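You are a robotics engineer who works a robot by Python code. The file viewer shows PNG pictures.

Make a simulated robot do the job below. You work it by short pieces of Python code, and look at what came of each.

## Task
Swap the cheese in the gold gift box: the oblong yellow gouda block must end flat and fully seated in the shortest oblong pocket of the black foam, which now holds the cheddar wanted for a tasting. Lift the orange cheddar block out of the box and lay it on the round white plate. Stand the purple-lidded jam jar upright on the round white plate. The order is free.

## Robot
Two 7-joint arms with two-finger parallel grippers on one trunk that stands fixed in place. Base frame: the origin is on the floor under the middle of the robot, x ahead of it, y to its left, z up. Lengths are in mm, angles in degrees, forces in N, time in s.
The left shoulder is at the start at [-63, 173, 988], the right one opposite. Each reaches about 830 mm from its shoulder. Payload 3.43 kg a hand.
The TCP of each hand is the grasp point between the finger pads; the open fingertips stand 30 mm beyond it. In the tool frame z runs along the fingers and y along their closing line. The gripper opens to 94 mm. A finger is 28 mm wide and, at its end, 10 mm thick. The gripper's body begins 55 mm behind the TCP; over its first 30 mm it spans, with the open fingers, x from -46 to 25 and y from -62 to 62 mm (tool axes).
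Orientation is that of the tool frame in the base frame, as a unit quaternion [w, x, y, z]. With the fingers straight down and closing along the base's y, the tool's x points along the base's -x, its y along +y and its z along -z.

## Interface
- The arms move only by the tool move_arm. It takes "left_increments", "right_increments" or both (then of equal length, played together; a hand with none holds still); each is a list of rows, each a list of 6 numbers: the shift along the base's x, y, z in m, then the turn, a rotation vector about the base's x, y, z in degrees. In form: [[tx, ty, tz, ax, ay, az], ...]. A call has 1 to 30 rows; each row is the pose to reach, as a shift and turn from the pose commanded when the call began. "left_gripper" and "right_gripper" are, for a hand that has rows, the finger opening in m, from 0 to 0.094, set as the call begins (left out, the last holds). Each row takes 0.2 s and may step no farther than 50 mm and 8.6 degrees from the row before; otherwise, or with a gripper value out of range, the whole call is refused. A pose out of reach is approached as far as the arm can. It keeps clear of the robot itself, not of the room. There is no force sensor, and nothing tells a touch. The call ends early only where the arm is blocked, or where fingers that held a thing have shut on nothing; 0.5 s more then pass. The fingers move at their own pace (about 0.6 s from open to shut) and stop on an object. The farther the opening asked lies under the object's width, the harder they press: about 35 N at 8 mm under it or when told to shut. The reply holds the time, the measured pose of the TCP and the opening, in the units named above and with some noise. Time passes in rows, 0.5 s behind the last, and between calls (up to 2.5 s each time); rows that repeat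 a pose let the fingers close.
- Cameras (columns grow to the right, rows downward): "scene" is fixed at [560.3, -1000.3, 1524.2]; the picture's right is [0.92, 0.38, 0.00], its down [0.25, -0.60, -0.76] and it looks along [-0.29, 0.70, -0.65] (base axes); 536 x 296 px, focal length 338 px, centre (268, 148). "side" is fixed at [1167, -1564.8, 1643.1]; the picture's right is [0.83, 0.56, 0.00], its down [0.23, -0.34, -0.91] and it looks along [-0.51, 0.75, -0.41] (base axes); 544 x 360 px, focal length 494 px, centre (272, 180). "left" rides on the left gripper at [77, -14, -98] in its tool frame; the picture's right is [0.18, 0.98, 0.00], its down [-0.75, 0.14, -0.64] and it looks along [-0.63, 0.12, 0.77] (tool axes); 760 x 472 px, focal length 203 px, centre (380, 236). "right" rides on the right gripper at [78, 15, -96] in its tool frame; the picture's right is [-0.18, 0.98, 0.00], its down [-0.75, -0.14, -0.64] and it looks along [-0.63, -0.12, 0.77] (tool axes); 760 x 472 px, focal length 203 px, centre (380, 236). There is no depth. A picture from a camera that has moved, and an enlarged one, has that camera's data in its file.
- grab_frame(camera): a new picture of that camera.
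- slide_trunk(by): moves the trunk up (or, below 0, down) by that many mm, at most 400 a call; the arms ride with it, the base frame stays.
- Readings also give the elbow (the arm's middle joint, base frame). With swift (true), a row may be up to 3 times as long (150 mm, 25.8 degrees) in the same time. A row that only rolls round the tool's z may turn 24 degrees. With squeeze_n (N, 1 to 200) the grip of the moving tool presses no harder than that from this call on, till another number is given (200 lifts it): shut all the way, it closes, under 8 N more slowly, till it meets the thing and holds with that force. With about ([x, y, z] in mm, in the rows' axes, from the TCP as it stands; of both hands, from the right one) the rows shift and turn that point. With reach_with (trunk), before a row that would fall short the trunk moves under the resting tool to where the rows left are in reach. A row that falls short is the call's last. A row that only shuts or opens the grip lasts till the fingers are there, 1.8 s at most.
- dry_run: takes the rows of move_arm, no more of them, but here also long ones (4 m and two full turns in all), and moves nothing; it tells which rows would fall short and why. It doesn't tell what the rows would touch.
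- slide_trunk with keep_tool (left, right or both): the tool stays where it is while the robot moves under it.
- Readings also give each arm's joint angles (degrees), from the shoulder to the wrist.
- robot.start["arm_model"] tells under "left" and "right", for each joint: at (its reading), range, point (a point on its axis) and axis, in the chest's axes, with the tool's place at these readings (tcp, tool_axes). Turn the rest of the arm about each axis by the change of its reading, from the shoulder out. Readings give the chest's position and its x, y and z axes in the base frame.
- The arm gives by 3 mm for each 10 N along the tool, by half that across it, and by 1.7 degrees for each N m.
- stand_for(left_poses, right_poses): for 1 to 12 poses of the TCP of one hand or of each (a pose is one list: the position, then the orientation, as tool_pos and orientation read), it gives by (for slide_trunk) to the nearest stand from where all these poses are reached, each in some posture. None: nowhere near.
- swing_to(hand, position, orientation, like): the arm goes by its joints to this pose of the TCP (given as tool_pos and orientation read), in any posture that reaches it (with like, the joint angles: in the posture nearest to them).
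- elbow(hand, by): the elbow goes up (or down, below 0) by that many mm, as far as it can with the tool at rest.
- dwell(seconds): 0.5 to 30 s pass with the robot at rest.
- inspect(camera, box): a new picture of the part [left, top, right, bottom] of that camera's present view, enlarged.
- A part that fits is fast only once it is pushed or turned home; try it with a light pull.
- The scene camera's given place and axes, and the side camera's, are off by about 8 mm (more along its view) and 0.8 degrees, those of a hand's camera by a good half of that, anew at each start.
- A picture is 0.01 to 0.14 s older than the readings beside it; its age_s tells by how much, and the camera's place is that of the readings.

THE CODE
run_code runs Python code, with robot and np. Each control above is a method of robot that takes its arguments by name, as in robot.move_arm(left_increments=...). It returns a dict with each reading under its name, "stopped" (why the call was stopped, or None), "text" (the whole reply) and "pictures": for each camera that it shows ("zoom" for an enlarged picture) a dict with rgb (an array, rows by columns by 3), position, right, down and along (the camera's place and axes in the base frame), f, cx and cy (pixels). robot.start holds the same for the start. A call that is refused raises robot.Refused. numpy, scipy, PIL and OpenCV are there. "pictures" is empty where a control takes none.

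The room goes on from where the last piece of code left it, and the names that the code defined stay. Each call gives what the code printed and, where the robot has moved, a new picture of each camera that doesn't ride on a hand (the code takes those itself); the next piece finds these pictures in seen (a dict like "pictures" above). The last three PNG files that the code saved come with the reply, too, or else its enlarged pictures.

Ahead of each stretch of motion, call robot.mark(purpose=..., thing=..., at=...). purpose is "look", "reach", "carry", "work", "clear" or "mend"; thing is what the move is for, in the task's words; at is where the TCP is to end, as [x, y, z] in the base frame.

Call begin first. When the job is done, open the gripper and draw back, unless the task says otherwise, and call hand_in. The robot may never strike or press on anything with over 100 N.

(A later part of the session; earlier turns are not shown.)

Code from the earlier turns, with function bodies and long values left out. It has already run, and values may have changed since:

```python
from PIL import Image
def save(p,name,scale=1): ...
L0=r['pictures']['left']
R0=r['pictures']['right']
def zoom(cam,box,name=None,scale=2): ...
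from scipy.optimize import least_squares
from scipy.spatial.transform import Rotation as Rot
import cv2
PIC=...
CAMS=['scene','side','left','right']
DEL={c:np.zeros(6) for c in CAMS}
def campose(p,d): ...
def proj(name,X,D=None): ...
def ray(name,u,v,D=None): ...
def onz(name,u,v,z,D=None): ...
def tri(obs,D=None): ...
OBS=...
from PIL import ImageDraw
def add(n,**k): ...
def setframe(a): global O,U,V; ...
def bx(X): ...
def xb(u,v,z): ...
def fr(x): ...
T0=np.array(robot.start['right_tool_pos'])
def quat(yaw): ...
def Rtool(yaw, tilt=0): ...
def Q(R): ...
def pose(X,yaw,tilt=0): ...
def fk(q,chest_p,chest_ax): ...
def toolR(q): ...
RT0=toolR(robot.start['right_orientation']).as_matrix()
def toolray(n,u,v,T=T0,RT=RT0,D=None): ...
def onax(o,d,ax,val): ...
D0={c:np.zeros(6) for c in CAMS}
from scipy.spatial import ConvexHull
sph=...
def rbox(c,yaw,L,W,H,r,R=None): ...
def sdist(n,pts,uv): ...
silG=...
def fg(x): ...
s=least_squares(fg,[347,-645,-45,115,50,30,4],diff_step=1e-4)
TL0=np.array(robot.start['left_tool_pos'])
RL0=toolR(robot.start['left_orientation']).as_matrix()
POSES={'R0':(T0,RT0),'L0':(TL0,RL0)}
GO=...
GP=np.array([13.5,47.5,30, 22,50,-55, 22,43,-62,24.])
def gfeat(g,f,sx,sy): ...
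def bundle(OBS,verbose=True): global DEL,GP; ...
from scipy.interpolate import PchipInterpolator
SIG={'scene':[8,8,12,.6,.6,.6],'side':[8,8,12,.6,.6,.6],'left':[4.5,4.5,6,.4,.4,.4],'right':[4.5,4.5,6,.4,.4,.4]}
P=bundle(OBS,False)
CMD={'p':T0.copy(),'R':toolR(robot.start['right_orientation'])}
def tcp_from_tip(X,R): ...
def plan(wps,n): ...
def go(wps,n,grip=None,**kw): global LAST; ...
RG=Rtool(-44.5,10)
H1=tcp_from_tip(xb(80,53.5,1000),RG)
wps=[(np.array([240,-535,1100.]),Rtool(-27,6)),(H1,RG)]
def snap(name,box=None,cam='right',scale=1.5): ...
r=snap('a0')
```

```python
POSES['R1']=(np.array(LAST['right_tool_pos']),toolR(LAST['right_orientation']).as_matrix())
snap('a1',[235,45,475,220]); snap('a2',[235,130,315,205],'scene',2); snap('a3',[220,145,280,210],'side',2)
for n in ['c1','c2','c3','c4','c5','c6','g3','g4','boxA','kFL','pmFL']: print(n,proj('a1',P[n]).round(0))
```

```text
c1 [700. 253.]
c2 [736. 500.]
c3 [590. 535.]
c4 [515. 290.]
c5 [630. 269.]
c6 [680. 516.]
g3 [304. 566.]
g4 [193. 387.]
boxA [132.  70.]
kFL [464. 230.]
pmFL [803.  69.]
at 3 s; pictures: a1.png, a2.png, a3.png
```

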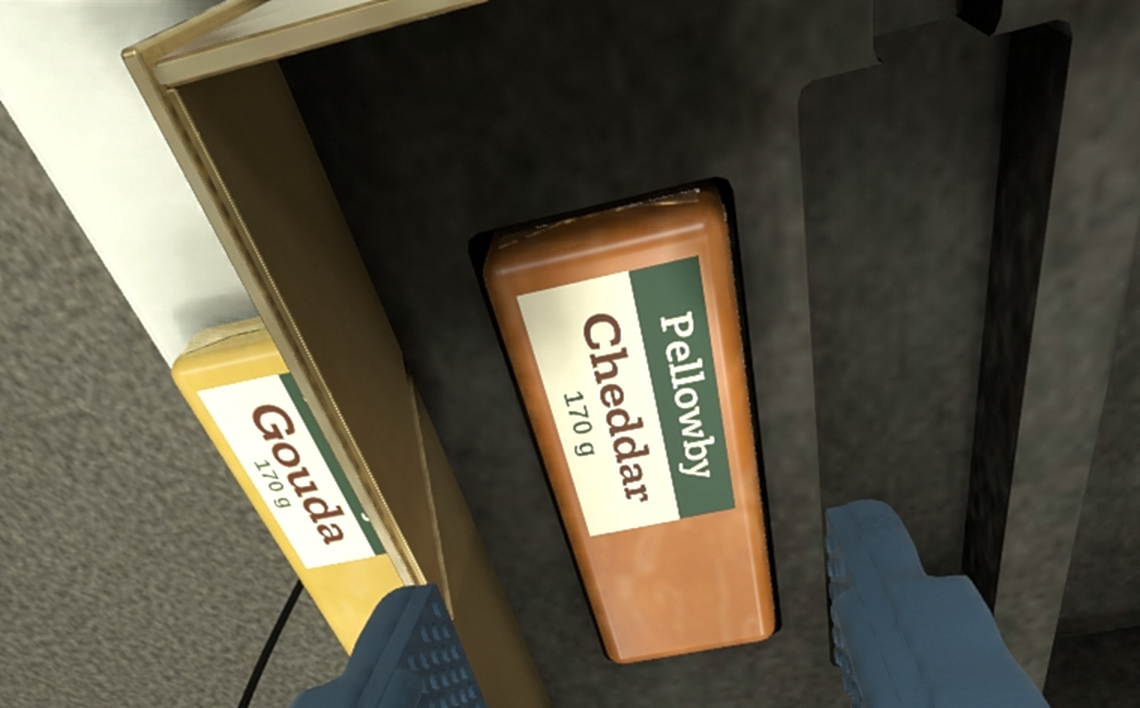

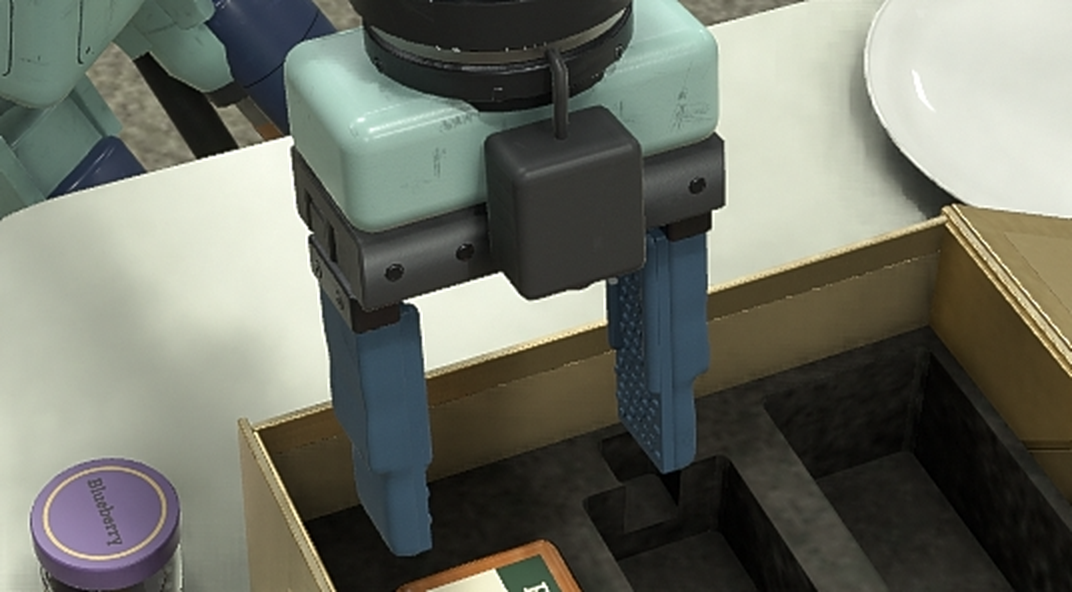

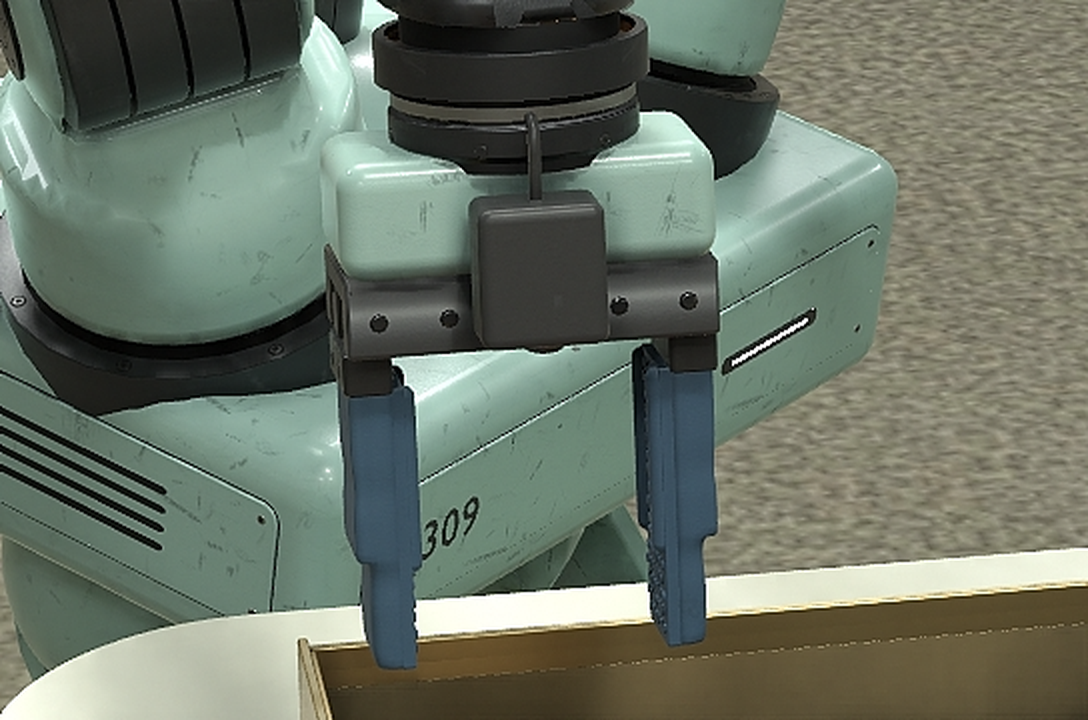

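```python
add('c1',a1=(698,256));add('c2',a1=(735,508));add('c3',a1=(590,536));add('c4',a1=(516,296));add('c5',a1=(628,271));add('c6',a1=(680,519))
add('g3',a1=(306,568));add('g4',a1=(197,391));add('g5',a1=(278,375));add('g6',a1=(376,555))
add('boxA',a1=(122,51),a2=(239,420),a3=(299,640)); OBS['boxA']['za']=(451,41); OBS['boxA']['zb']=(345,70)
add('kFL',a1=(466,236)); add('kNR',a1=(782,633)); add('pmFL',a1=(798,83)); add('jar',a2=(105,514)); add('c5',a2=(495,569)); add('c1',a2=(540,555))
GO+=[('R1','a2','s1',-1,-1,(394,272)),('R1','a2','s2',-1,-1,(464,252)),('R1','a2','s1',-1,1,(697,186)),('R1','a2','rail',-1,-1,(366,311)),('R1','a2','rail',-1,1,(725,206)),
('R1','a3','s1',-1,-1,(379,323)),('R1','a3','s2',-1,-1,(449,318)),('R1','a3','s2',-1,1,(619,306)),('R1','a3','s1',-1,1,(688,301)),('R1','a3','rail',-1,-1,(349,361)),('R1','a3','rail',-1,1,(719,333))]
P=bundle(OBS); setframe(-44.5)
for n in P: print(n,bx(P[n]).round(1))
```

```text
scene [  2.25 -10.39  10.07  -0.63   0.23  -0.11]
side [ 1.11 -7.98  6.51  0.09 -0.03 -0.1 ]
left [-2.18 -3.86 -2.24  0.06 -0.4  -0.  ]
right [ 4.9   6.28  5.37  0.22 -0.19  0.43]
GP [ 13.71  48.1   30.    24.06  47.42 -55.59  24.72  39.47 -64.35  21.68]
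[('zm', 'tip', [-0.0, -1.0]), ('zm', 'tip', [2.0, 3.0]), ('zn', 'tip', [-0.0, 0.0]), ('zn', 'tip', [-0.0, -3.0]), ('zm', 'rail', [0.0, 1.0]), ('zn', 'rail', [-1.0, 0.0]), ('zm', 's1', [0.0, -1.0]), ('zm', 's2', [-0.0, -0.0]), ('zn', 's2', [-0.0, -0.0]), ('zn', 's1', [-1.0, -0.0]), ('zi', 'tip', [1.0, -2.0]), ('zj', 'tip', [0.0, 1.0]), ('zi', 'tip', [1.0, 1.0]), ('zj', 'tip', [0.0, 0.0]), ('zi', 'tip', [-0.0, -1.0]), ('zj', 'tip', [0.0, -2.0]), ('zi', 's1', [-0.0, 1.0]), ('zj', 's1', [0.0, -0.0]), ('zi', 's2', [-1.0, 0.0]), ('zj', 's2', [-0.0, 0.0]), ('zi', 's1', [-0.0, 1.0]), ('zj', 's1', [1.0, -0.0]), ('zi', 'rail', [-0.0, 2.0]), ('zj', 'rail', [0.0, 1.0]), ('zk', 's1', [-0.0, -1.0]), ('zk', 's2', [0.0, -0.0]), ('zk', 'rail', [8.0, 0.0]), ('zk', 'tip', [-2.0, 1.0]), ('zk', 'tip', [0.0, -1.0]), ('zk', 'tip', [-1.0, 0.0]), ('l0', 's1', [0.0, 1.0]), ('l0', 's2', [0.0, 1.0]), ('l0', 's2', [-0.0, 2.0]), ('l0', 's1', [0.0, 1.0]), ('zl2', 'tip', [-1.0, 0.0]), ('zl2', 'tip', [0.0, -0.0]), ('zl2', 'rail', [0.0, -1.0]), ('l0', 'tip', [-1.0, -1.0]), ('l0', 'tip', [-1.0, -0.0]), ('a2', 's1', [-0.0, 0.0]), ('a2', 's2', [0.0, -0.0]), ('a2', 's1', [1.0, -1.0]), ('a2', 'rail', [-2.0, -0.0]), ('a2', 'rail', [2.0, -1.0]), ('a3', 's1', [-0.0, 0.0]), ('a3', 's2', [0.0, 0.0]), ('a3', 's2', [1.0, -1.0]), ('a3', 's1', [1.0, -1.0]), ('a3', 'rail', [-1.0, -2.0]), ('a3', 'rail', [2.0, -2.0])]
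jar [ 247.4 -530.9  908.3] {'za': [-0.5, 0.2], 'zb': [-0.4, 3.4], 'zr': [0.4, 1.2], 'a2': [-0.4, -2.1]}
boxA [ 294.9 -527.4  964.9] {'za': [-0.8, -0.5], 'zb': [0.7, 0.4], 'a1': [-0.8, 0.2], 'a2': [0.7, 0.3], 'a3': [0.9, 0.4]}
boxB [ 459.1 -364.5  963.5] {'zc': [0.1, 2.0], 'zd': [-0.2, -2.0], 'zl': [0.5, -0.2]}
boxC [ 707.8 -607.7  966.2] {'ze': [0.8, -0.3], 'zl': [-0.0, -1.1], 'z2': [-2.0, -0.3]}
g1 [ 325.6 -596.1  887.7] {'za': [-0.1, 2.0], 'zb': [0.6, -0.2], 'zr': [-2.0, -1.1], 'zf': [0.0, -0.8], 'zh': [0.6, -0.4]}
g2 [ 365.9 -636.7  887.5] {'za': [0.9, 0.1], 'zb': [-1.4, 0.2], 'zr': [1.0, 0.3], 'zh': [0.0, -0.1]}
g3 [ 338.8 -663.4  887.1] {'za': [-0.2, 0.2], 'zb': [0.5, 0.2], 'zr': [0.5, 0.4], 'zh': [0.4, 0.3], 'a1': [-1.4, 0.2]}
g4 [ 298.3 -622.2  887.3] {'za': [0.1, -0.4], 'zb': [1.4, 0.0], 'zr': [-2.8, 0.1], 'zh': [1.4, 0.6], 'a1': [-1.7, -0.2]}
g5 [ 315.2 -605.8  887.6] {'za': [-0.2, 1.3], 'zb': [0.0, 0.3], 'zr': [0.7, 0.2], 'zf': [0.2, -0.5], 'zh': [0.4, 0.1], 'a1': [-0.9, 0.3]}
g6 [ 355.8 -646.5  887.3] {'za': [0.9, -0.2], 'zb': [-0.8, 0.3], 'zr': [0.7, -0.3], 'zh': [0.7, 0.2], 'a1': [-1.2, 0.6]}
c1 [ 382.  -511.5  928.6] {'za': [-0.2, -0.3], 'zb': [-0.8, 0.5], 'zf': [-0.3, -0.6], 'zg': [-1.0, 0.4], 'a1': [1.5, 0.2], 'a2': [0.9, -0.4]}
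c2 [ 422.7 -551.5  928.5] {'za': [1.0, -0.7], 'zb': [0.3, 0.1], 'zf': [0.6, 1.4], 'zg': [-1.5, -0.7], 'a1': [1.2, -0.8]}
c3 [ 396.5 -578.7  928.6] {'za': [-0.7, 0.2], 'zb': [1.2, 0.6], 'zf': [-0.5, -0.4], 'zg': [-0.4, -0.0], 'a1': [0.7, 0.3]}
c4 [ 355.2 -538.2  928.8] {'za': [1.4, 0.3], 'zb': [0.2, 0.7], 'zf': [0.4, -0.4], 'zg': [-0.9, -0.2], 'a1': [0.1, -0.1]}
c5 [ 371.9 -521.6  928.6] {'za': [-0.3, -0.5], 'zb': [-1.2, 1.0], 'zf': [-1.0, -0.3], 'zg': [-0.1, 0.0], 'a1': [1.4, 0.2], 'a2': [0.5, -0.2]}
c6 [ 413.  -561.9  928.6] {'za': [0.2, -0.2], 'zb': [-0.2, 0.4], 'zf': [-0.5, 0.3], 'zg': [-0.1, -0.2], 'a1': [0.8, 0.0]}
straw [ 551.9 -615.3  943.8] {'za': [0.4, -0.6], 'zb': [0.1, -1.1], 'ze': [0.3, 1.2], 'zl': [0.1, -1.4]}
rasp [ 516.  -651.   943.3] {'za': [0.2, 1.0], 'zb': [-0.1, 0.1], 'ze': [-0.1, -0.8]}
pl [ 570.5 -568.4  920.1] {'ze': [-4.7, -0.2], 'zl': [-0.4, 3.1], 'zb': [1.9, 1.1]}
pmr [ 520.7 -547.8  919.8] {'ze': [0.0, -1.3], 'zb': [-0.3, 1.9], 'za': [1.2, -0.6], 'zl': [-0.7, -0.4]}
pml [ 486.9 -582.9  920.3] {'ze': [-2.5, 1.0], 'za': [0.3, 1.6], 'zl': [0.4, 1.0], 'zf': [-0.9, -0.1], 'zg': [1.1, -0.7]}
kNR [ 464.3 -580.4  920.7] {'zf': [1.2, -0.6], 'zg': [-1.5, 0.4], 'a1': [1.4, -0.1]}
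kNL [ 426.  -619.4  920.3] {'zf': [-0.1, 0.1], 'zg': [0.1, -0.0]}
kFL [ 342.4 -537.2  920. ] {'zf': [-0.7, 1.1], 'zg': [1.4, -0.4], 'a1': [-1.0, -0.0]}
pmFL [ 382.9 -480.2  920.3] {'zf': [-0.1, 1.5], 'zg': [-2.1, -0.4], 'a1': [3.8, -0.2]}
ntch [ 498.2 -572.6  920.4] {'zf': [0.3, -0.2], 'zg': [-0.2, 0.1]}
jar [-31.4 -35.8 908.3]
boxA [  0.    0.  964.9]
boxB [  3.  231.3 963.5]
boxC [350.8 232.  966.2]
g1 [ 70.2 -27.5 887.7]
g2 [127.3 -28.2 887.5]
g3 [126.7 -66.3 887.1]
g4 [ 68.9 -65.2 887.3]
g5 [ 69.5 -41.8 887.6]
g6 [126.9 -42.3 887.3]
c1 [ 51.1  72.4 928.6]
c2 [108.1  72.3 928.5]
c3 [108.5  34.6 928.6]
c4 [ 50.7  34.5 928.8]
c5 [ 50.9  58.1 928.6]
c6 [108.4  58.1 928.6]
straw [244.9 117.4 943.8]
rasp [244.4  66.8 943.3]
pl [225.3 163.9 920.1]
pmr [175.4 143.7 919.8]
pml [175.9  94.9 920.3]
kNR [158.   80.9 920.7]
kNL [158.   26.3 920.3]
kFL [ 40.7  26.3 920. ]
pmFL [ 29.7  95.3 920.3]
ntch [176.7 110.2 920.4]
at 3 s; pictures: none, as the robot has not moved
```

```python
def ortho(n,z,ur,vr,name,k=8,gain=1,gamma=1):
    us=np.arange(ur[0],ur[1],1/k); vs=np.arange(vr[1],vr[0],-1/k)
    uu,vv=np.meshgrid(us,vs); X=O+uu[...,None]*U+vv[...,None]*V+[0,0,z]
    uv=proj(n,X)/PIC[n][1]-0.5
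    im=cv2.remap(np.asarray(PIC[n][0]['rgb']).astype(np.uint8),uv[...,0].astype(np.float32),uv[...,1].astype(np.float32),cv2.INTER_CUBIC)
    raw=im.copy()
    im=(np.clip((im/255.*gain),0,1)**gamma*255).astype(np.uint8)
    I=Image.fromarray(im); d=ImageDraw.Draw(I)
    for u in range(int(np.ceil(ur[0]/10))*10,ur[1],10):
        d.text(((u-ur[0])*k+2,0),str(u),fill=(0,255,255))
        for v in range(int(np.ceil(vr[0]/10))*10,vr[1],10):
            x,y=(u-ur[0])*k,(vr[1]-v)*k; d.line([x-3,y,x+3,y],fill=(0,255,255)); d.line([x,y-3,x,y+3],fill=(0,255,255)); d.text((0,y),str(v),fill=(0,255,255))
    if name: I.save(name)
    return raw,us,vs
ortho('a1',920.3,(25,170),(10,95),'o1.png',gamma=0.6);
ortho('zf',920.3,(25,170),(10,95),'o2.png',gamma=0.6);
for uv in [(122,55),(200,200),(300,392),(385,552)]: print('wall outer',bx(onz('a1',*uv,965)))
for uv in [(176,90),(300,335),(425,585)]: print('wall inner',bx(onz('a1',*uv,965)))
```

```text
wall outer [  0.36  -0.14 965.  ]
wall outer [ 17.23  -0.07 965.  ]
wall outer [ 46.45  -0.5  965.  ]
wall outer [ 80.22  -0.67 965.  ]
wall inner [  5.03   4.56 965.  ]
wall inner [ 37.73   4.45 965.  ]
wall inner [ 89.73   3.95 965.  ]
at 3 s; pictures: o1.png, o2.png
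```

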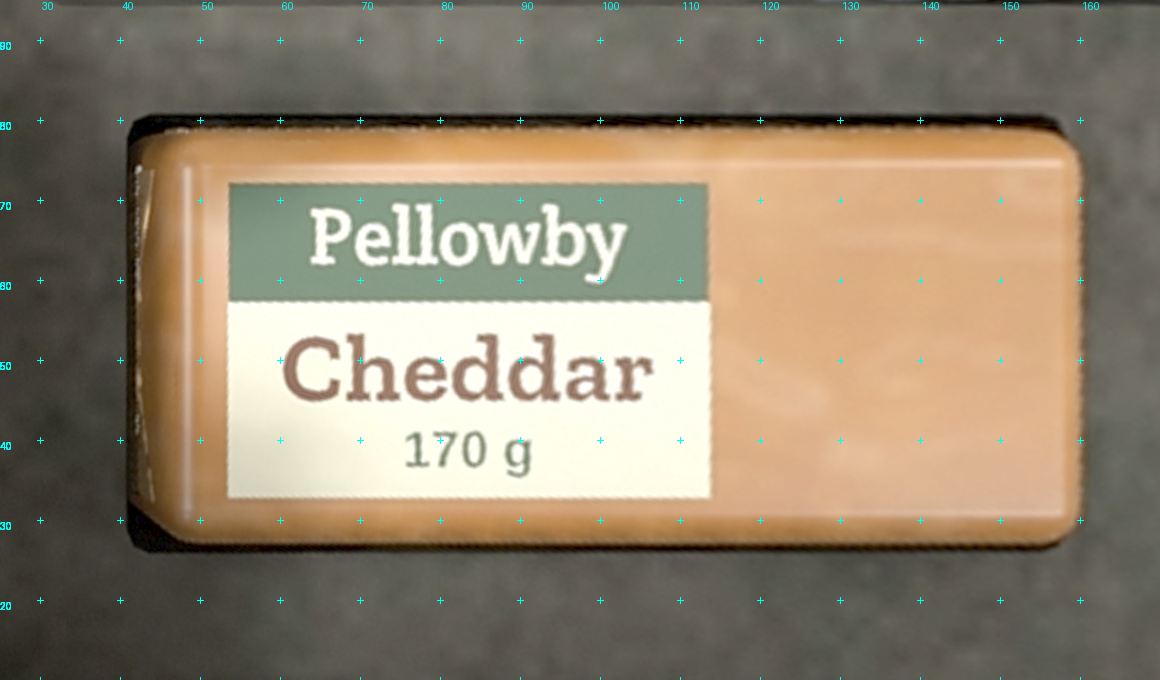

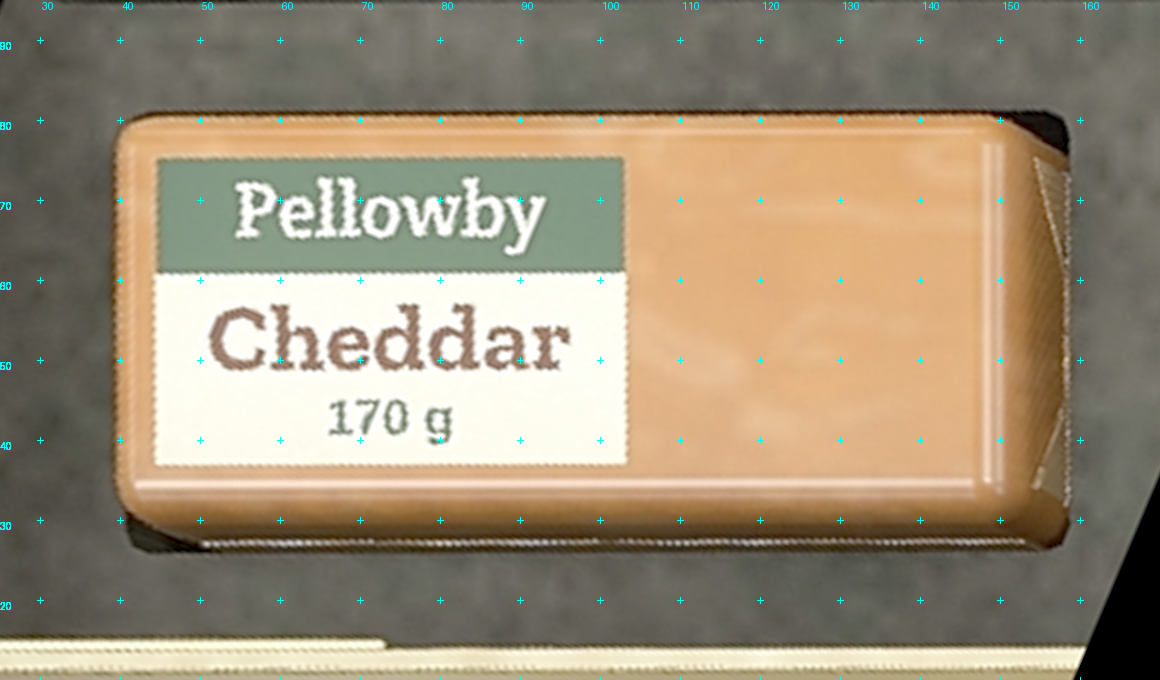

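```python
G1=tcp_from_tip(xb(102,53.5,923.8),RG)
robot.mark(purpose='reach',thing='orange cheddar block',at=[float(a) for a in G1])
r=go([(tcp_from_tip(xb(97,53.5,955),RG),RG),(G1,RG,1.5)],9,grip=59)
POSES['R2']=(np.array(LAST['right_tool_pos']),toolR(LAST['right_orientation']).as_matrix())
snap('b1',[235,90,505,290]); snap('b2',[240,170,315,250],'scene',2); snap('b3',[224,185,280,245],'side',2)
for pn in ('b1','b2','b3'):
  print([(n,proj(pn,P[n]).round(0).tolist()) for n in ['c1','c2','c3','c4','c5','c6']])
```

```text
max step 14.6 0.0
stopped None | t 5.4 pos [401.6, -556.9, 953.1] err [ 0.2  0.1 -0.2] rot err [-0.03  0.22 -0.1 ] gap 58.9 q [35.6, 30.8, 6.9, 50.2, -18.5, 71.7, 13.2] chest [-92.7, -0.0, 992.4]
[('c1', [627.0, 98.0]), ('c2', [675.0, 408.0]), ('c3', [491.0, 440.0]), ('c4', [366.0, 153.0]), ('c5', [527.0, 119.0]), ('c6', [605.0, 421.0])]
[('c1', [522.0, 224.0]), ('c2', [601.0, 363.0]), ('c3', [483.0, 405.0]), ('c4', [408.0, 260.0]), ('c5', [479.0, 237.0]), ('c6', [557.0, 378.0])]
[('c1', [572.0, 410.0]), ('c2', [610.0, 523.0]), ('c3', [455.0, 538.0]), ('c4', [422.0, 422.0]), ('c5', [516.0, 415.0]), ('c6', [552.0, 528.0])]
at 5 s; pictures: scene, side, b1.png, b2.png, b3.png
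```

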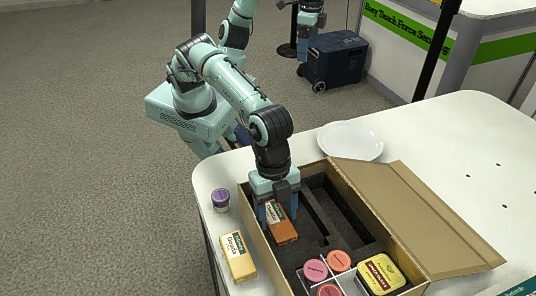

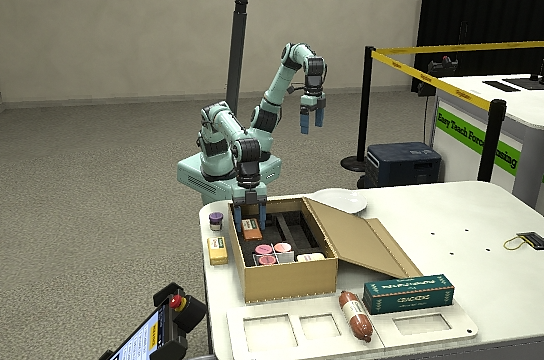

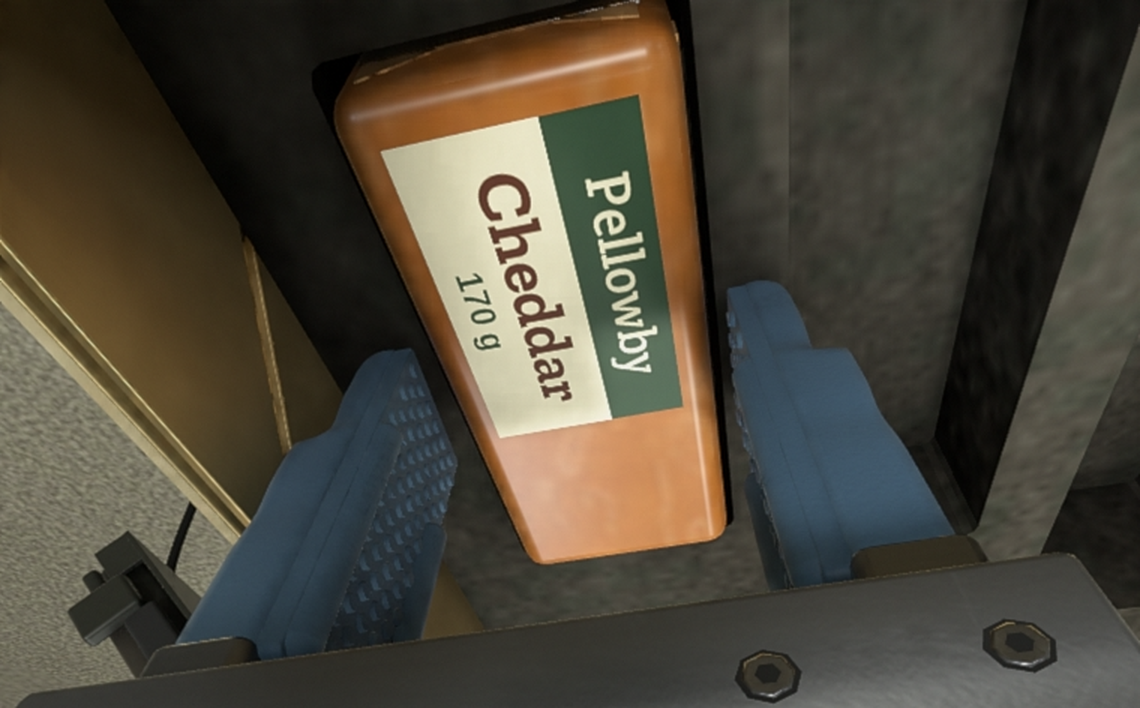

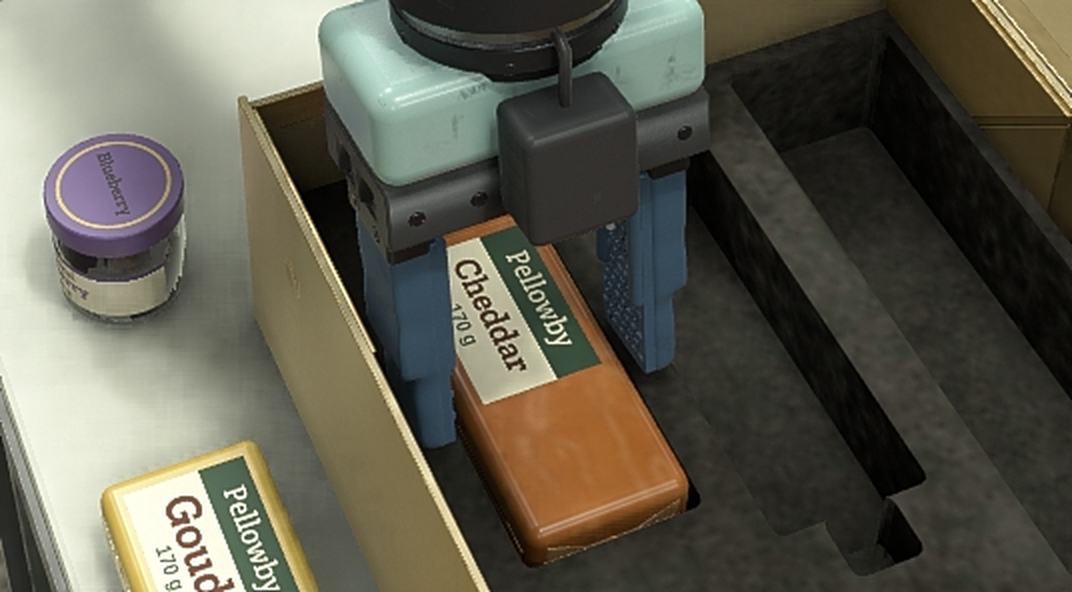

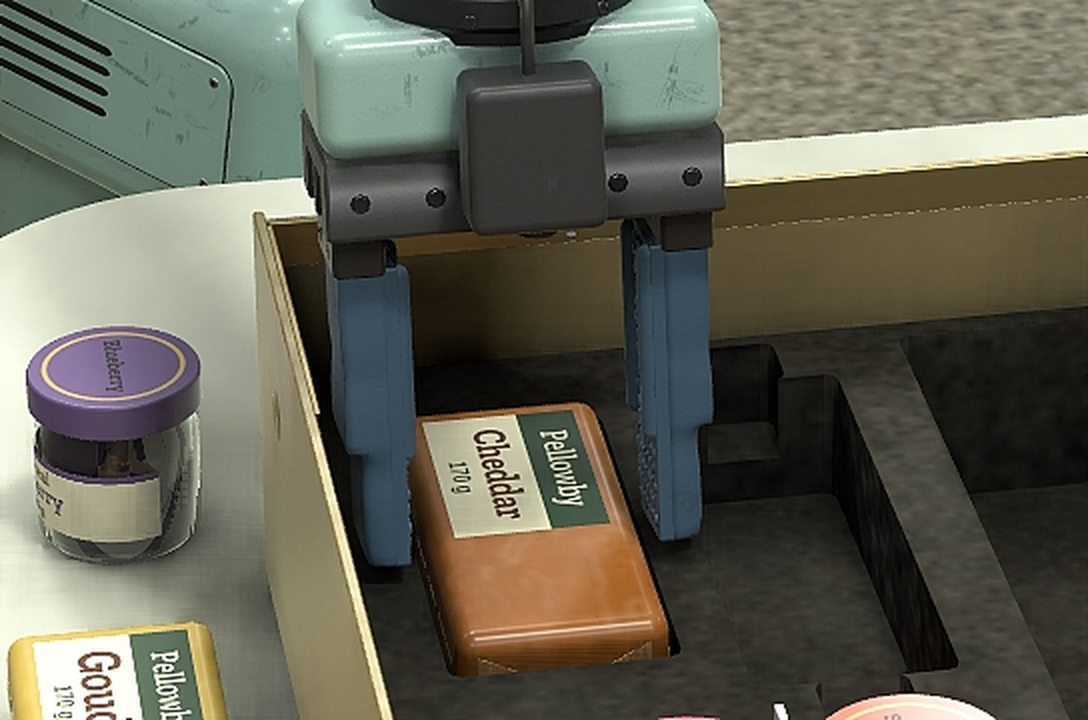

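```python
new=[('R2','b2','s1',-1,-1,(417,219)),('R2','b2','s2',-1,-1,(479,199)),('R2','b2','s1',-1,1,(685,132)),('R2','b3','s1',-1,-1,(361,203)),('R2','b3','s2',-1,-1,(435,197)),('R2','b3','s2',-1,1,(618,183)),('R2','b3','s1',-1,1,(692,177)),('R2','b1','s2',1,1,(768,676)),('R2','b1','s1',1,1,(1020,645))]
for ps,pn,ft,sx,sy,uv in new: print(pn,ft,(proj(pn,POSES[ps][0]+POSES[ps][1]@gfeat(GP,ft,sx,sy))-uv).round(1))
for i in range(4):
    p=robot.grab_frame(camera='right')['pictures']['right']; print(p['position'],np.array(p['right'])*100,np.array(p['along'])*100)
p=PIC['b1'][0];print(p['position'],np.array(p['right'])*100,np.array(p['along'])*100,p['f'],p['cx'],p['cy'])
for n in ('a0','a1'):
    p=PIC[n][0];print(p['position'],np.array(p['right'])*100,np.array(p['along'])*100,p['f'],p['cx'],p['cy'])
B1={'c1':(638,95),'c2':(682,407),'c3':(500,438),'c4':(381,152),'c5':(539,116),'c6':(612,419)}
for n in B1: print(n,bx(onz('b1',*B1[n],928.6)),bx(P[n]))
snap('b4',[235,70,505,270]);
print([(n,proj('b4',P[n]).round(0).tolist()) for n in B1])
```

```text
b2 s1 [1.1 1.4]
b2 s2 [1.6 1.4]
b2 s1 [2.7 2.2]
b3 s1 [0.6 2.4]
b3 s2 [2.4 2.2]
b3 s2 [2.5 1.1]
b3 s1 [3.1 0.9]
b1 s2 [-11.2   7.7]
b1 s1 [-4.1  7.6]
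[ 346.6 -480.4 1035. ] [81.84 57.4   2.93] [ 45.31 -61.3  -64.73]
[ 346.6 -480.4 1035. ] [81.84 57.4   2.93] [ 45.31 -61.3  -64.73]
[ 346.6 -480.4 1035. ] [81.84 57.4   2.93] [ 45.31 -61.3  -64.73]
[ 346.6 -480.4 1035. ] [81.84 57.4   2.93] [ 45.31 -61.3  -64.73]
[ 346.6 -480.4 1035. ] [81.84 57.4   2.93] [ 45.31 -61.3  -64.73] 479.7 403.6 344.6
[ 330.9 -467.3 1111.2] [81.8  57.43  3.1 ] [ 45.43 -61.21 -64.72] 203.2 380.0 236.0
[ 330.9 -467.3 1111.2] [81.8  57.43  3.1 ] [ 45.43 -61.21 -64.72] 548.2 447.4 515.2
c1 [ 50.99  73.88 928.6 ] [ 51.09  72.38 928.56]
c2 [108.06  73.7  928.6 ] [108.12  72.35 928.46]
c3 [108.23  36.53 928.6 ] [108.52  34.6  928.56]
c4 [ 50.99  36.55 928.6 ] [ 50.65  34.51 928.81]
c5 [ 50.87  59.93 928.6 ] [ 50.91  58.14 928.64]
c6 [108.14  59.69 928.6 ] [108.4   58.15 928.6 ]
[('c1', [627.0, 169.0]), ('c2', [675.0, 479.0]), ('c3', [491.0, 511.0]), ('c4', [366.0, 224.0]), ('c5', [527.0, 190.0]), ('c6', [605.0, 492.0])]
at 5 s; pictures: b4.png
```

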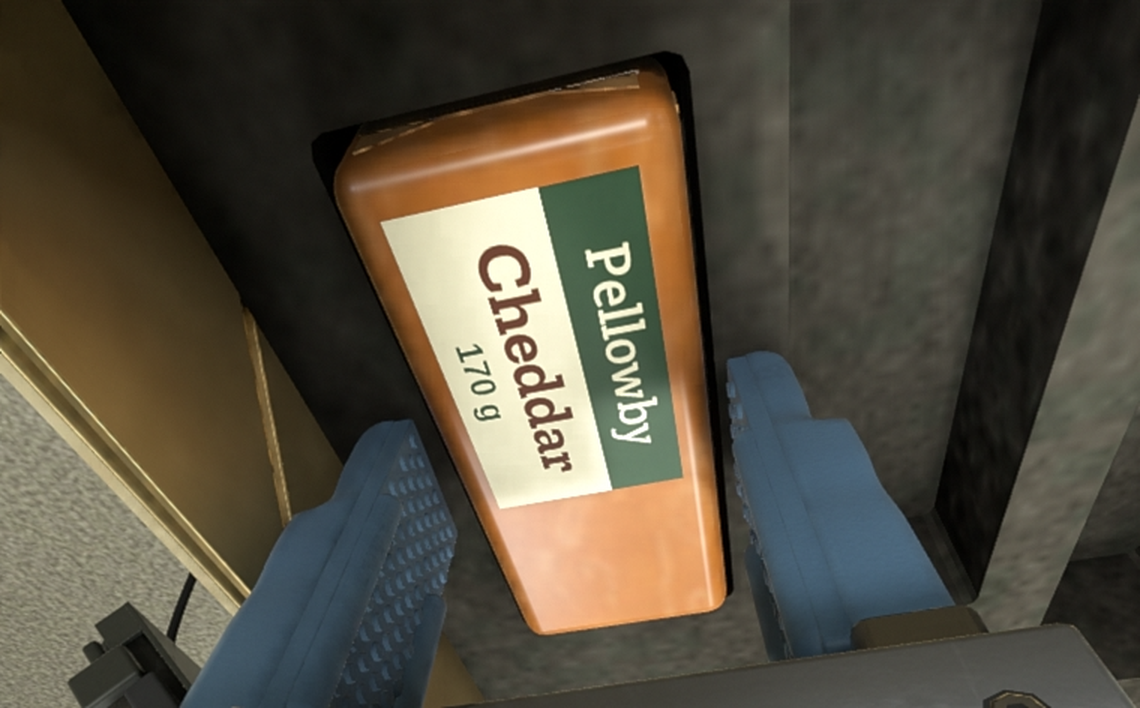

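```python
STOP={'r0':'R0','zr':'R0','zm':'R0','zn':'R0','a0':'R1','a1':'R1','b1':'R2','b4':'R2'}
for n in ('r0','a1','b1'):
    T,R=POSES[STOP[n]]; o,Rc=campose(PIC[n][0],np.zeros(6)); print(n,R.T@(o-T),Rot.from_matrix(R.T@Rc).as_rotvec(degrees=True))
o,Rc=campose(robot.start['pictures']['right'],np.zeros(6)); print('start',RT0.T@(o-T0),Rot.from_matrix(RT0.T@Rc).as_rotvec(degrees=True))
o,Rc=campose(PIC['r0'][0],np.zeros(6)); MNT=(RT0.T@(o-T0),RT0.T@Rc)
for k in POSES: DEL.setdefault(k,np.zeros(6))
def truepose(k,D=None):
    d=(D or DEL).get(k,np.zeros(6)); T,R=POSES[k]; return T+d[:3],Rot.from_rotvec(np.radians(d[3:])).as_matrix()@R
def cam(name,D=None):
    D=D or DEL; p,s,c=PIC[name]
    if c!='right': return campose(p,D[c])
    T,R=truepose(STOP[name],D); Rc=R@MNT[1]; d=D[c]
    return T+R@MNT[0]+Rc@d[:3],Rc@Rot.from_rotvec(np.radians(d[3:])).as_matrix()
def proj(name,X,D=None,cp=None):
    p,s,c=PIC[name]; o,R=cp or cam(name,D)
    q=(np.asarray(X,float)-o)@R
    return np.stack([(p['f']*q[...,0]/q[...,2]+p['cx'])*s,(p['f']*q[...,1]/q[...,2]+p['cy'])*s],-1)
def ray(name,u,v,D=None):
    p,s,c=PIC[name]; o,R=cam(name,D)
    d=R@np.array([(u/s-p['cx'])/p['f'],(v/s-p['cy'])/p['f'],1]); return o,d/np.linalg.norm(d)
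def bundle(OBS,verbose=True):
    global DEL,GP
    names=list(OBS); K=CAMS+list(POSES); nk=6*len(K)
    x0=np.concatenate([DEL.get(c,np.zeros(6)) for c in K]+[GP]+[tri(OBS[n]) for n in names])
    used={g[1] for g in GO}|{pn for n in OBS for pn in OBS[n]}
    def f(x):
        D={c:x[6*i:6*i+6] for i,c in enumerate(K)}; g=x[nk:nk+10]
        C={pn:cam(pn,D) for pn in used}; TP={k:truepose(k,D) for k in POSES}
        res=[D[c]/np.array(SIG.get(c,[.4,.4,.4,.15,.15,.15])) for c in K]+[[(g[2]-30)/0.3,(g[1]-47.5)/0.7]]
        for ps,pn,ft,sx,sy,uv in GO:
            T,R=TP[ps]; res.append((proj(pn,T+R@gfeat(g,ft,sx,sy),cp=C[pn])-uv)/(1.0 if ft[0]=='s' else 2.0))
        for i,n in enumerate(names):
            X=x[nk+10+3*i:nk+13+3*i]
            for pn,uv in OBS[n].items(): res.append((proj(pn,X,cp=C[pn])-uv)/(1.0 if n[0] in 'cg' else 2.0))
        return np.concatenate(res)
    s=least_squares(f,x0,loss='soft_l1',f_scale=2,max_nfev=30)
    DEL={c:s.x[6*i:6*i+6] for i,c in enumerate(K)}; GP=s.x[nk:nk+10]
    P={n:s.x[nk+10+3*i:nk+13+3*i] for i,n in enumerate(names)}
    if verbose:
        for c in K: print(c,DEL[c].round(2))
        print('GP',GP,'rms',np.sqrt(np.mean(s.fun**2)))
        for n in names: print(n,bx(P[n]).round(1),max(np.abs(proj(pn,P[n])-uv).max() for pn,uv in OBS[n].items()).round(1))
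    return P
GO+=new
for n in B1: add(n,b1=B1[n])
add('kFL',b4=(308,138))
P=bundle(OBS)
T,R=truepose('R2')
for sx in (1,-1):
    for sy in (1,-1): print('tip',sx,sy,bx(T+R@[13.7*sx,29.5*sy,30]))
```

```text
r0 [ 78.63  14.64 -98.  ] [-29.07 -34.82  96.03]
a1 [ 77.06  14.36 -96.55] [-28.92 -34.78  96.2 ]
b1 [ 77.46  15.61 -96.65] [-29.02 -34.81  95.99]
start [ 78.63  14.64 -98.  ] [-29.07 -34.82  96.03]
scene [ 3.03 -8.58  9.77 -0.49  0.18 -0.12]
side [ 2.6  -6.34  6.04  0.15 -0.08 -0.11]
left [-2.22 -3.56 -1.78  0.13 -0.37  0.01]
right [ 4.83  6.47  5.93  0.32 -0.16  0.41]
R0 [-0.03 -0.05  0.03 -0.05 -0.01  0.05]
L0 [ 0.05  0.03  0.07  0.03 -0.06  0.06]
R1 [ 0.28 -0.05 -0.22  0.05  0.03 -0.17]
R2 [-0.28  0.05  0.11  0.01  0.02  0.04]
GP [ 13.65  47.98  30.01  23.74  47.29 -55.35  24.5   39.31 -64.13  21.57] rms 0.6130218018826215
jar [-31.7 -35.7 907.9] 3.1
boxA [ -0.8   0.  964.3] 1.5
boxB [  2.5 231.6 963.2] 2.3
boxC [350.7 232.6 965.3] 2.1
g1 [ 69.9 -27.3 887.1] 2.1
g2 [127.1 -27.9 886.8] 1.4
g3 [126.6 -66.1 886.6] 0.5
g4 [ 68.5 -65.1 886.8] 2.7
g5 [ 69.1 -41.6 886.9] 1.3
g6 [126.7 -42.1 886.8] 0.9
c1 [ 50.5  72.8 927.8] 0.8
c2 [108.   72.7 928. ] 1.9
c3 [108.4  34.9 928. ] 1.3
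c4 [ 50.3  34.8 928.2] 1.5
c5 [ 50.3  58.5 927.9] 1.1
c6 [108.2  58.5 928.1] 0.5
straw [244.8 117.8 943.1] 1.3
rasp [244.3  67.2 942.6] 0.9
pl [225.2 164.4 919.5] 4.5
pmr [175.1 144.1 919.2] 1.8
pml [175.7  95.3 919.7] 2.5
kNR [158.   81.3 920.2] 1.6
kNL [157.8  26.6 919.7] 0.2
kFL [ 40.2  26.6 919.4] 1.7
pmFL [ 29.   95.8 919.6] 1.9
ntch [176.5 110.6 919.7] 0.3
tip 1 1 [ 88.26  82.98 921.22]
tip 1 -1 [ 88.2   23.98 921.4 ]
tip -1 1 [115.26  82.97 925.9 ]
tip -1 -1 [115.19  23.97 926.08]
at 5 s; pictures: none, as the robot has not moved
```

```python
G1=tcp_from_tip(xb(102,53.8,922.8),RG)
robot.mark(purpose='reach',thing='orange cheddar block',at=[float(a) for a in G1])
def hold(n,grip,to=None,**kw):
    global LAST
    d=np.zeros(3) if to is None else (np.array(to)-CMD['p'])/1000
    r=robot.move_arm(right_increments=[[float(a) for a in d]+[0,0,0]]*n,right_gripper=grip/1000,**kw); LAST=r
    CMD['p']=CMD['p']+d*1000
    print('stopped',r['stopped'],'t',r['t'],'err',(np.array(r['right_tool_pos'])-CMD['p']).round(1),'gap',r['right_finger_gap'])
    return r
def stop(k):
    global CUR
    CUR=k; POSES[k]=(np.array(LAST['right_tool_pos']),toolR(LAST['right_orientation']).as_matrix())
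_snap=snap
def snap(name,box=None,cam='right',scale=1.5):
    if cam=='right': STOP[name]=CUR
    return _snap(name,box,cam,scale)
r=hold(4,0,to=G1,squeeze_n=28)
if 44<r['right_finger_gap']<53:
    L1=tcp_from_tip(xb(102,53.8,955),RG)
    robot.mark(purpose='carry',thing='orange cheddar block',at=[float(a) for a in L1])
    r=go([(L1,RG)],5)
stop('R3')
snap('c1',[235,70,505,270]); snap('c2',[240,165,315,245],'scene',2); snap('c3',[224,185,280,245],'side',2)
```

```text
stopped None t 6.2 err [0.1 0.  0.9] gap 50.7
max step 10.0 0.0
stopped None | t 7.6 pos [402.0, -557.6, 984.2] err [ 0.4 -0.8 -0.3] rot err [0.11 0.3  0.16] gap 50.7 q [34.5, 30.8, 6.8, 44.2, -18.4, 77.7, 12.2] chest [-92.6, -0.1, 992.4]
at 8 s; pictures: scene, side, c1.png, c2.png, c3.png
```

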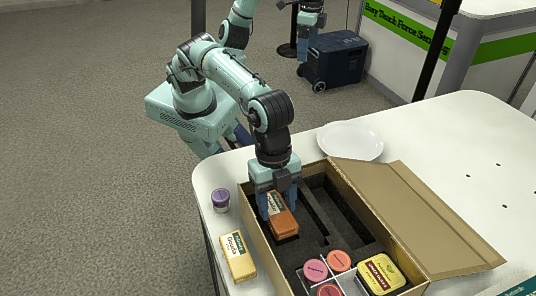

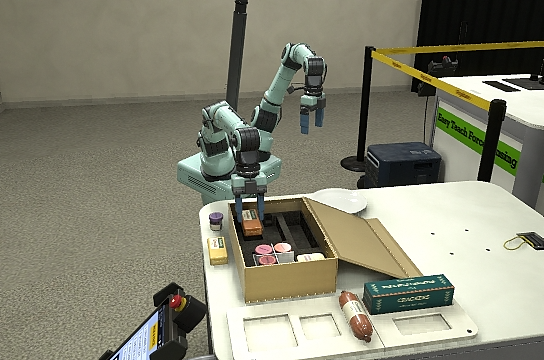

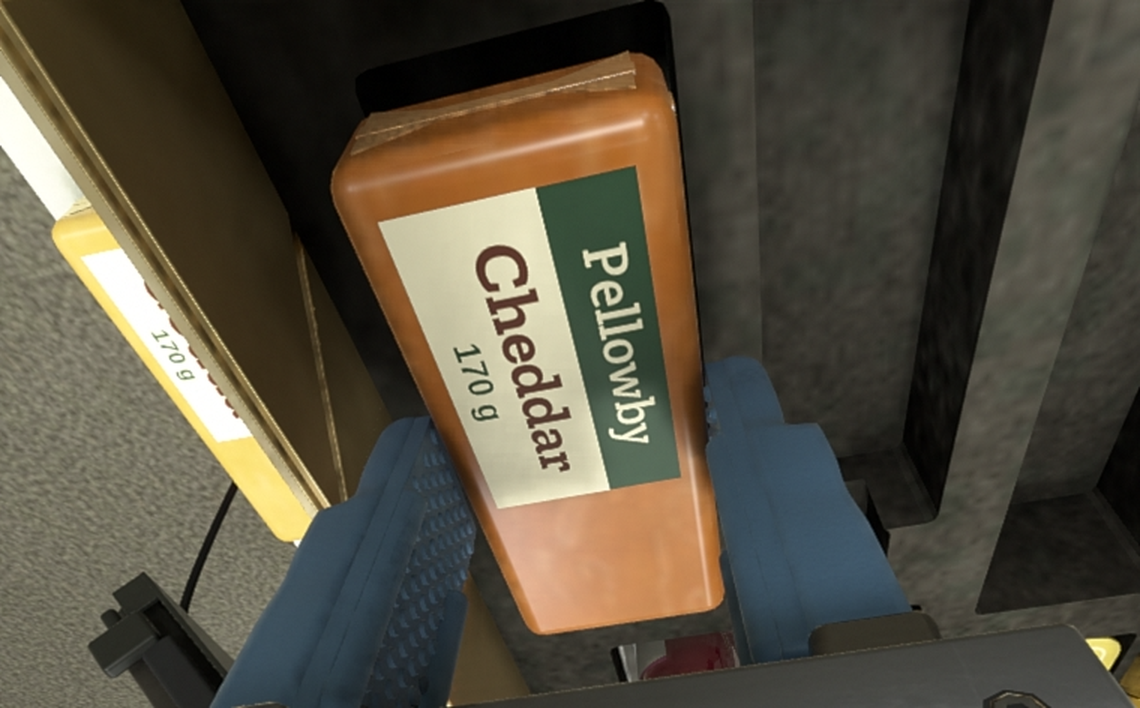

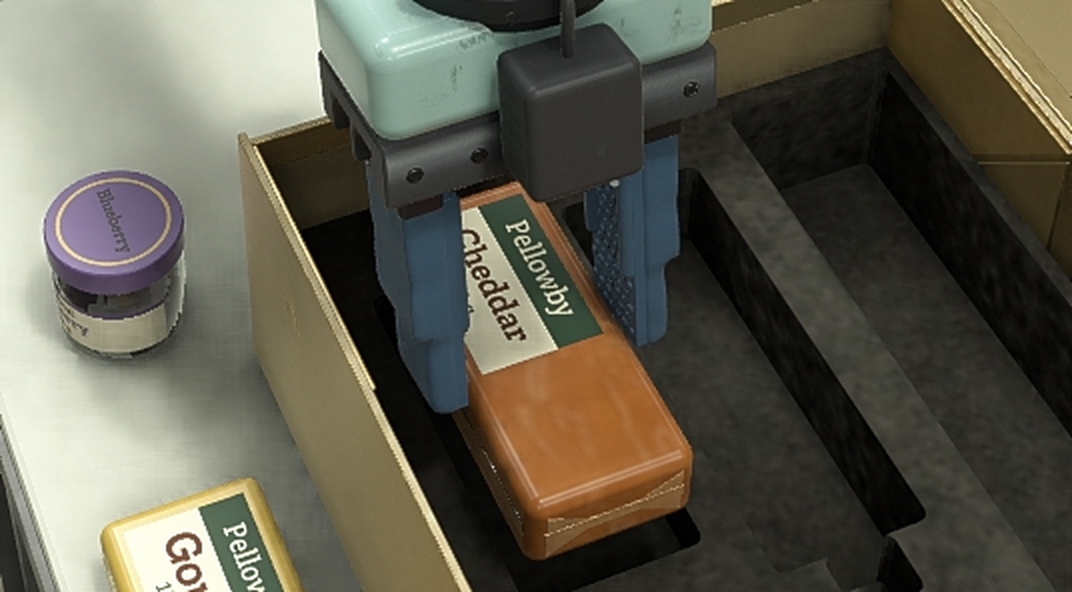

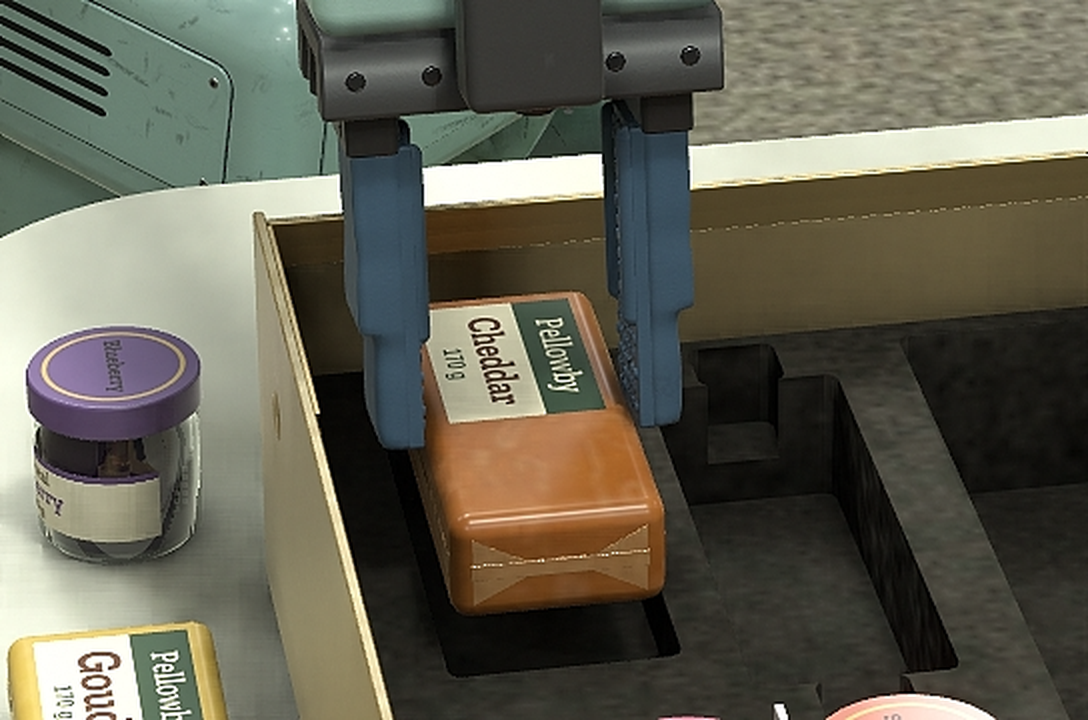

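```python
s=least_squares(fr,[450,-170,870,100]); print('plate',s.x,np.round(s.fun,1)); PL=s.x
def fg(x): 
    pts=rbox(np.array([x[0],x[1],886.8]),*x[2:]); return np.concatenate([sdist(n,pts,silG[n]) for n in silG])
s=least_squares(fg,[347,-645,-45,115,50,30,4],diff_step=1e-4); print(s.x,bx([s.x[0],s.x[1],0]),s.fun.round(1)); GB=s.x
o,d=ray('zl',664,239); t=((P['boxB'][:2]-o[:2])@d[:2])/(d[:2]@d[:2]); print('box foot',o+t*d)
for z in (862,865,868):
    print(z,[round(float(np.linalg.norm(onz('zd',u,v,z)[:2]-PL[:2])),1) for u,v in [(565,258),(620,264),(670,275),(705,289)]])
snap('p1',[305,112,395,168],'scene',2); snap('p2',[300,180,375,220],'side',2); snap('p3',[225,170,360,280],'left',1.5)
for n in ('p1','p2','p3'):
    a=np.asarray(PIC[n][0]['rgb']).astype(float); a=cv2.GaussianBlur(a,(0,0),1.0); c=proj(n,[PL[0],PL[1]+40,865])/PIC[n][1]; m=np.median(a[int(c[1])-5:int(c[1])+5,int(c[0])-5:int(c[0])+5]); m=m if m>150 else 200
    a=np.clip((a-m)*5+150,0,255).astype(np.uint8); I=Image.fromarray(a); k=PIC[n][1]; I=I.resize((int(I.width*k),int(I.height*k))); d=ImageDraw.Draw(I)
    for rr,z,col in [(PL[3],PL[2],'red'),(60,864,'blue')]:
        for t in np.arange(0,6.28,0.15):
            u,v=proj(n,[PL[0]+rr*np.cos(t),PL[1]+rr*np.sin(t),z]); d.ellipse([u-1,v-1,u+1,v+1],fill=col)
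    I.save(n+'.png')
```

```text
plate [ 488.09 -168.67  879.62   99.52] [-0.   0.4  2.3  1.9 -1.  -1.1 -1.4 -1.3 -0.7 -0.6  0.4  0.4 -1.4 -0.5
  0.4  0.6 -0.1  0.5 -1.1 -0.6  0.5  1.1  2.   0.  -0.6 -0.6 -0.5 -0.6
 -0.1 -1.8  0.2  1.6  1.  -0.2  0.7]
[ 346.23 -643.34  -44.99  112.54   51.29   27.51    5.09] [117.92 -46.73   0.  ] [ 0.1 -1.  -1.5 -0.9  0.5  0.7  0.5  1.1 -0.9 -2.5 -2.6 -2.5 -1.   1.6
 -0.2  0.7 -0.1  0.2 -0.4 -1.7 -0.1  0.5 -0.2  1.4  0.3 -1.2  0.8 -1.3
  0.7  0.5 -0.7 -0.   2.3  0.2  1.7  3.7  3.2]
box foot [ 461.09 -362.29  859.78]
862 [61.3, 61.2, 62.6, 63.2]
865 [55.2, 55.3, 57.4, 59.0]
868 [49.1, 49.4, 52.5, 55.2]
at 8 s; pictures: p1.png, p2.png, p3.png
```

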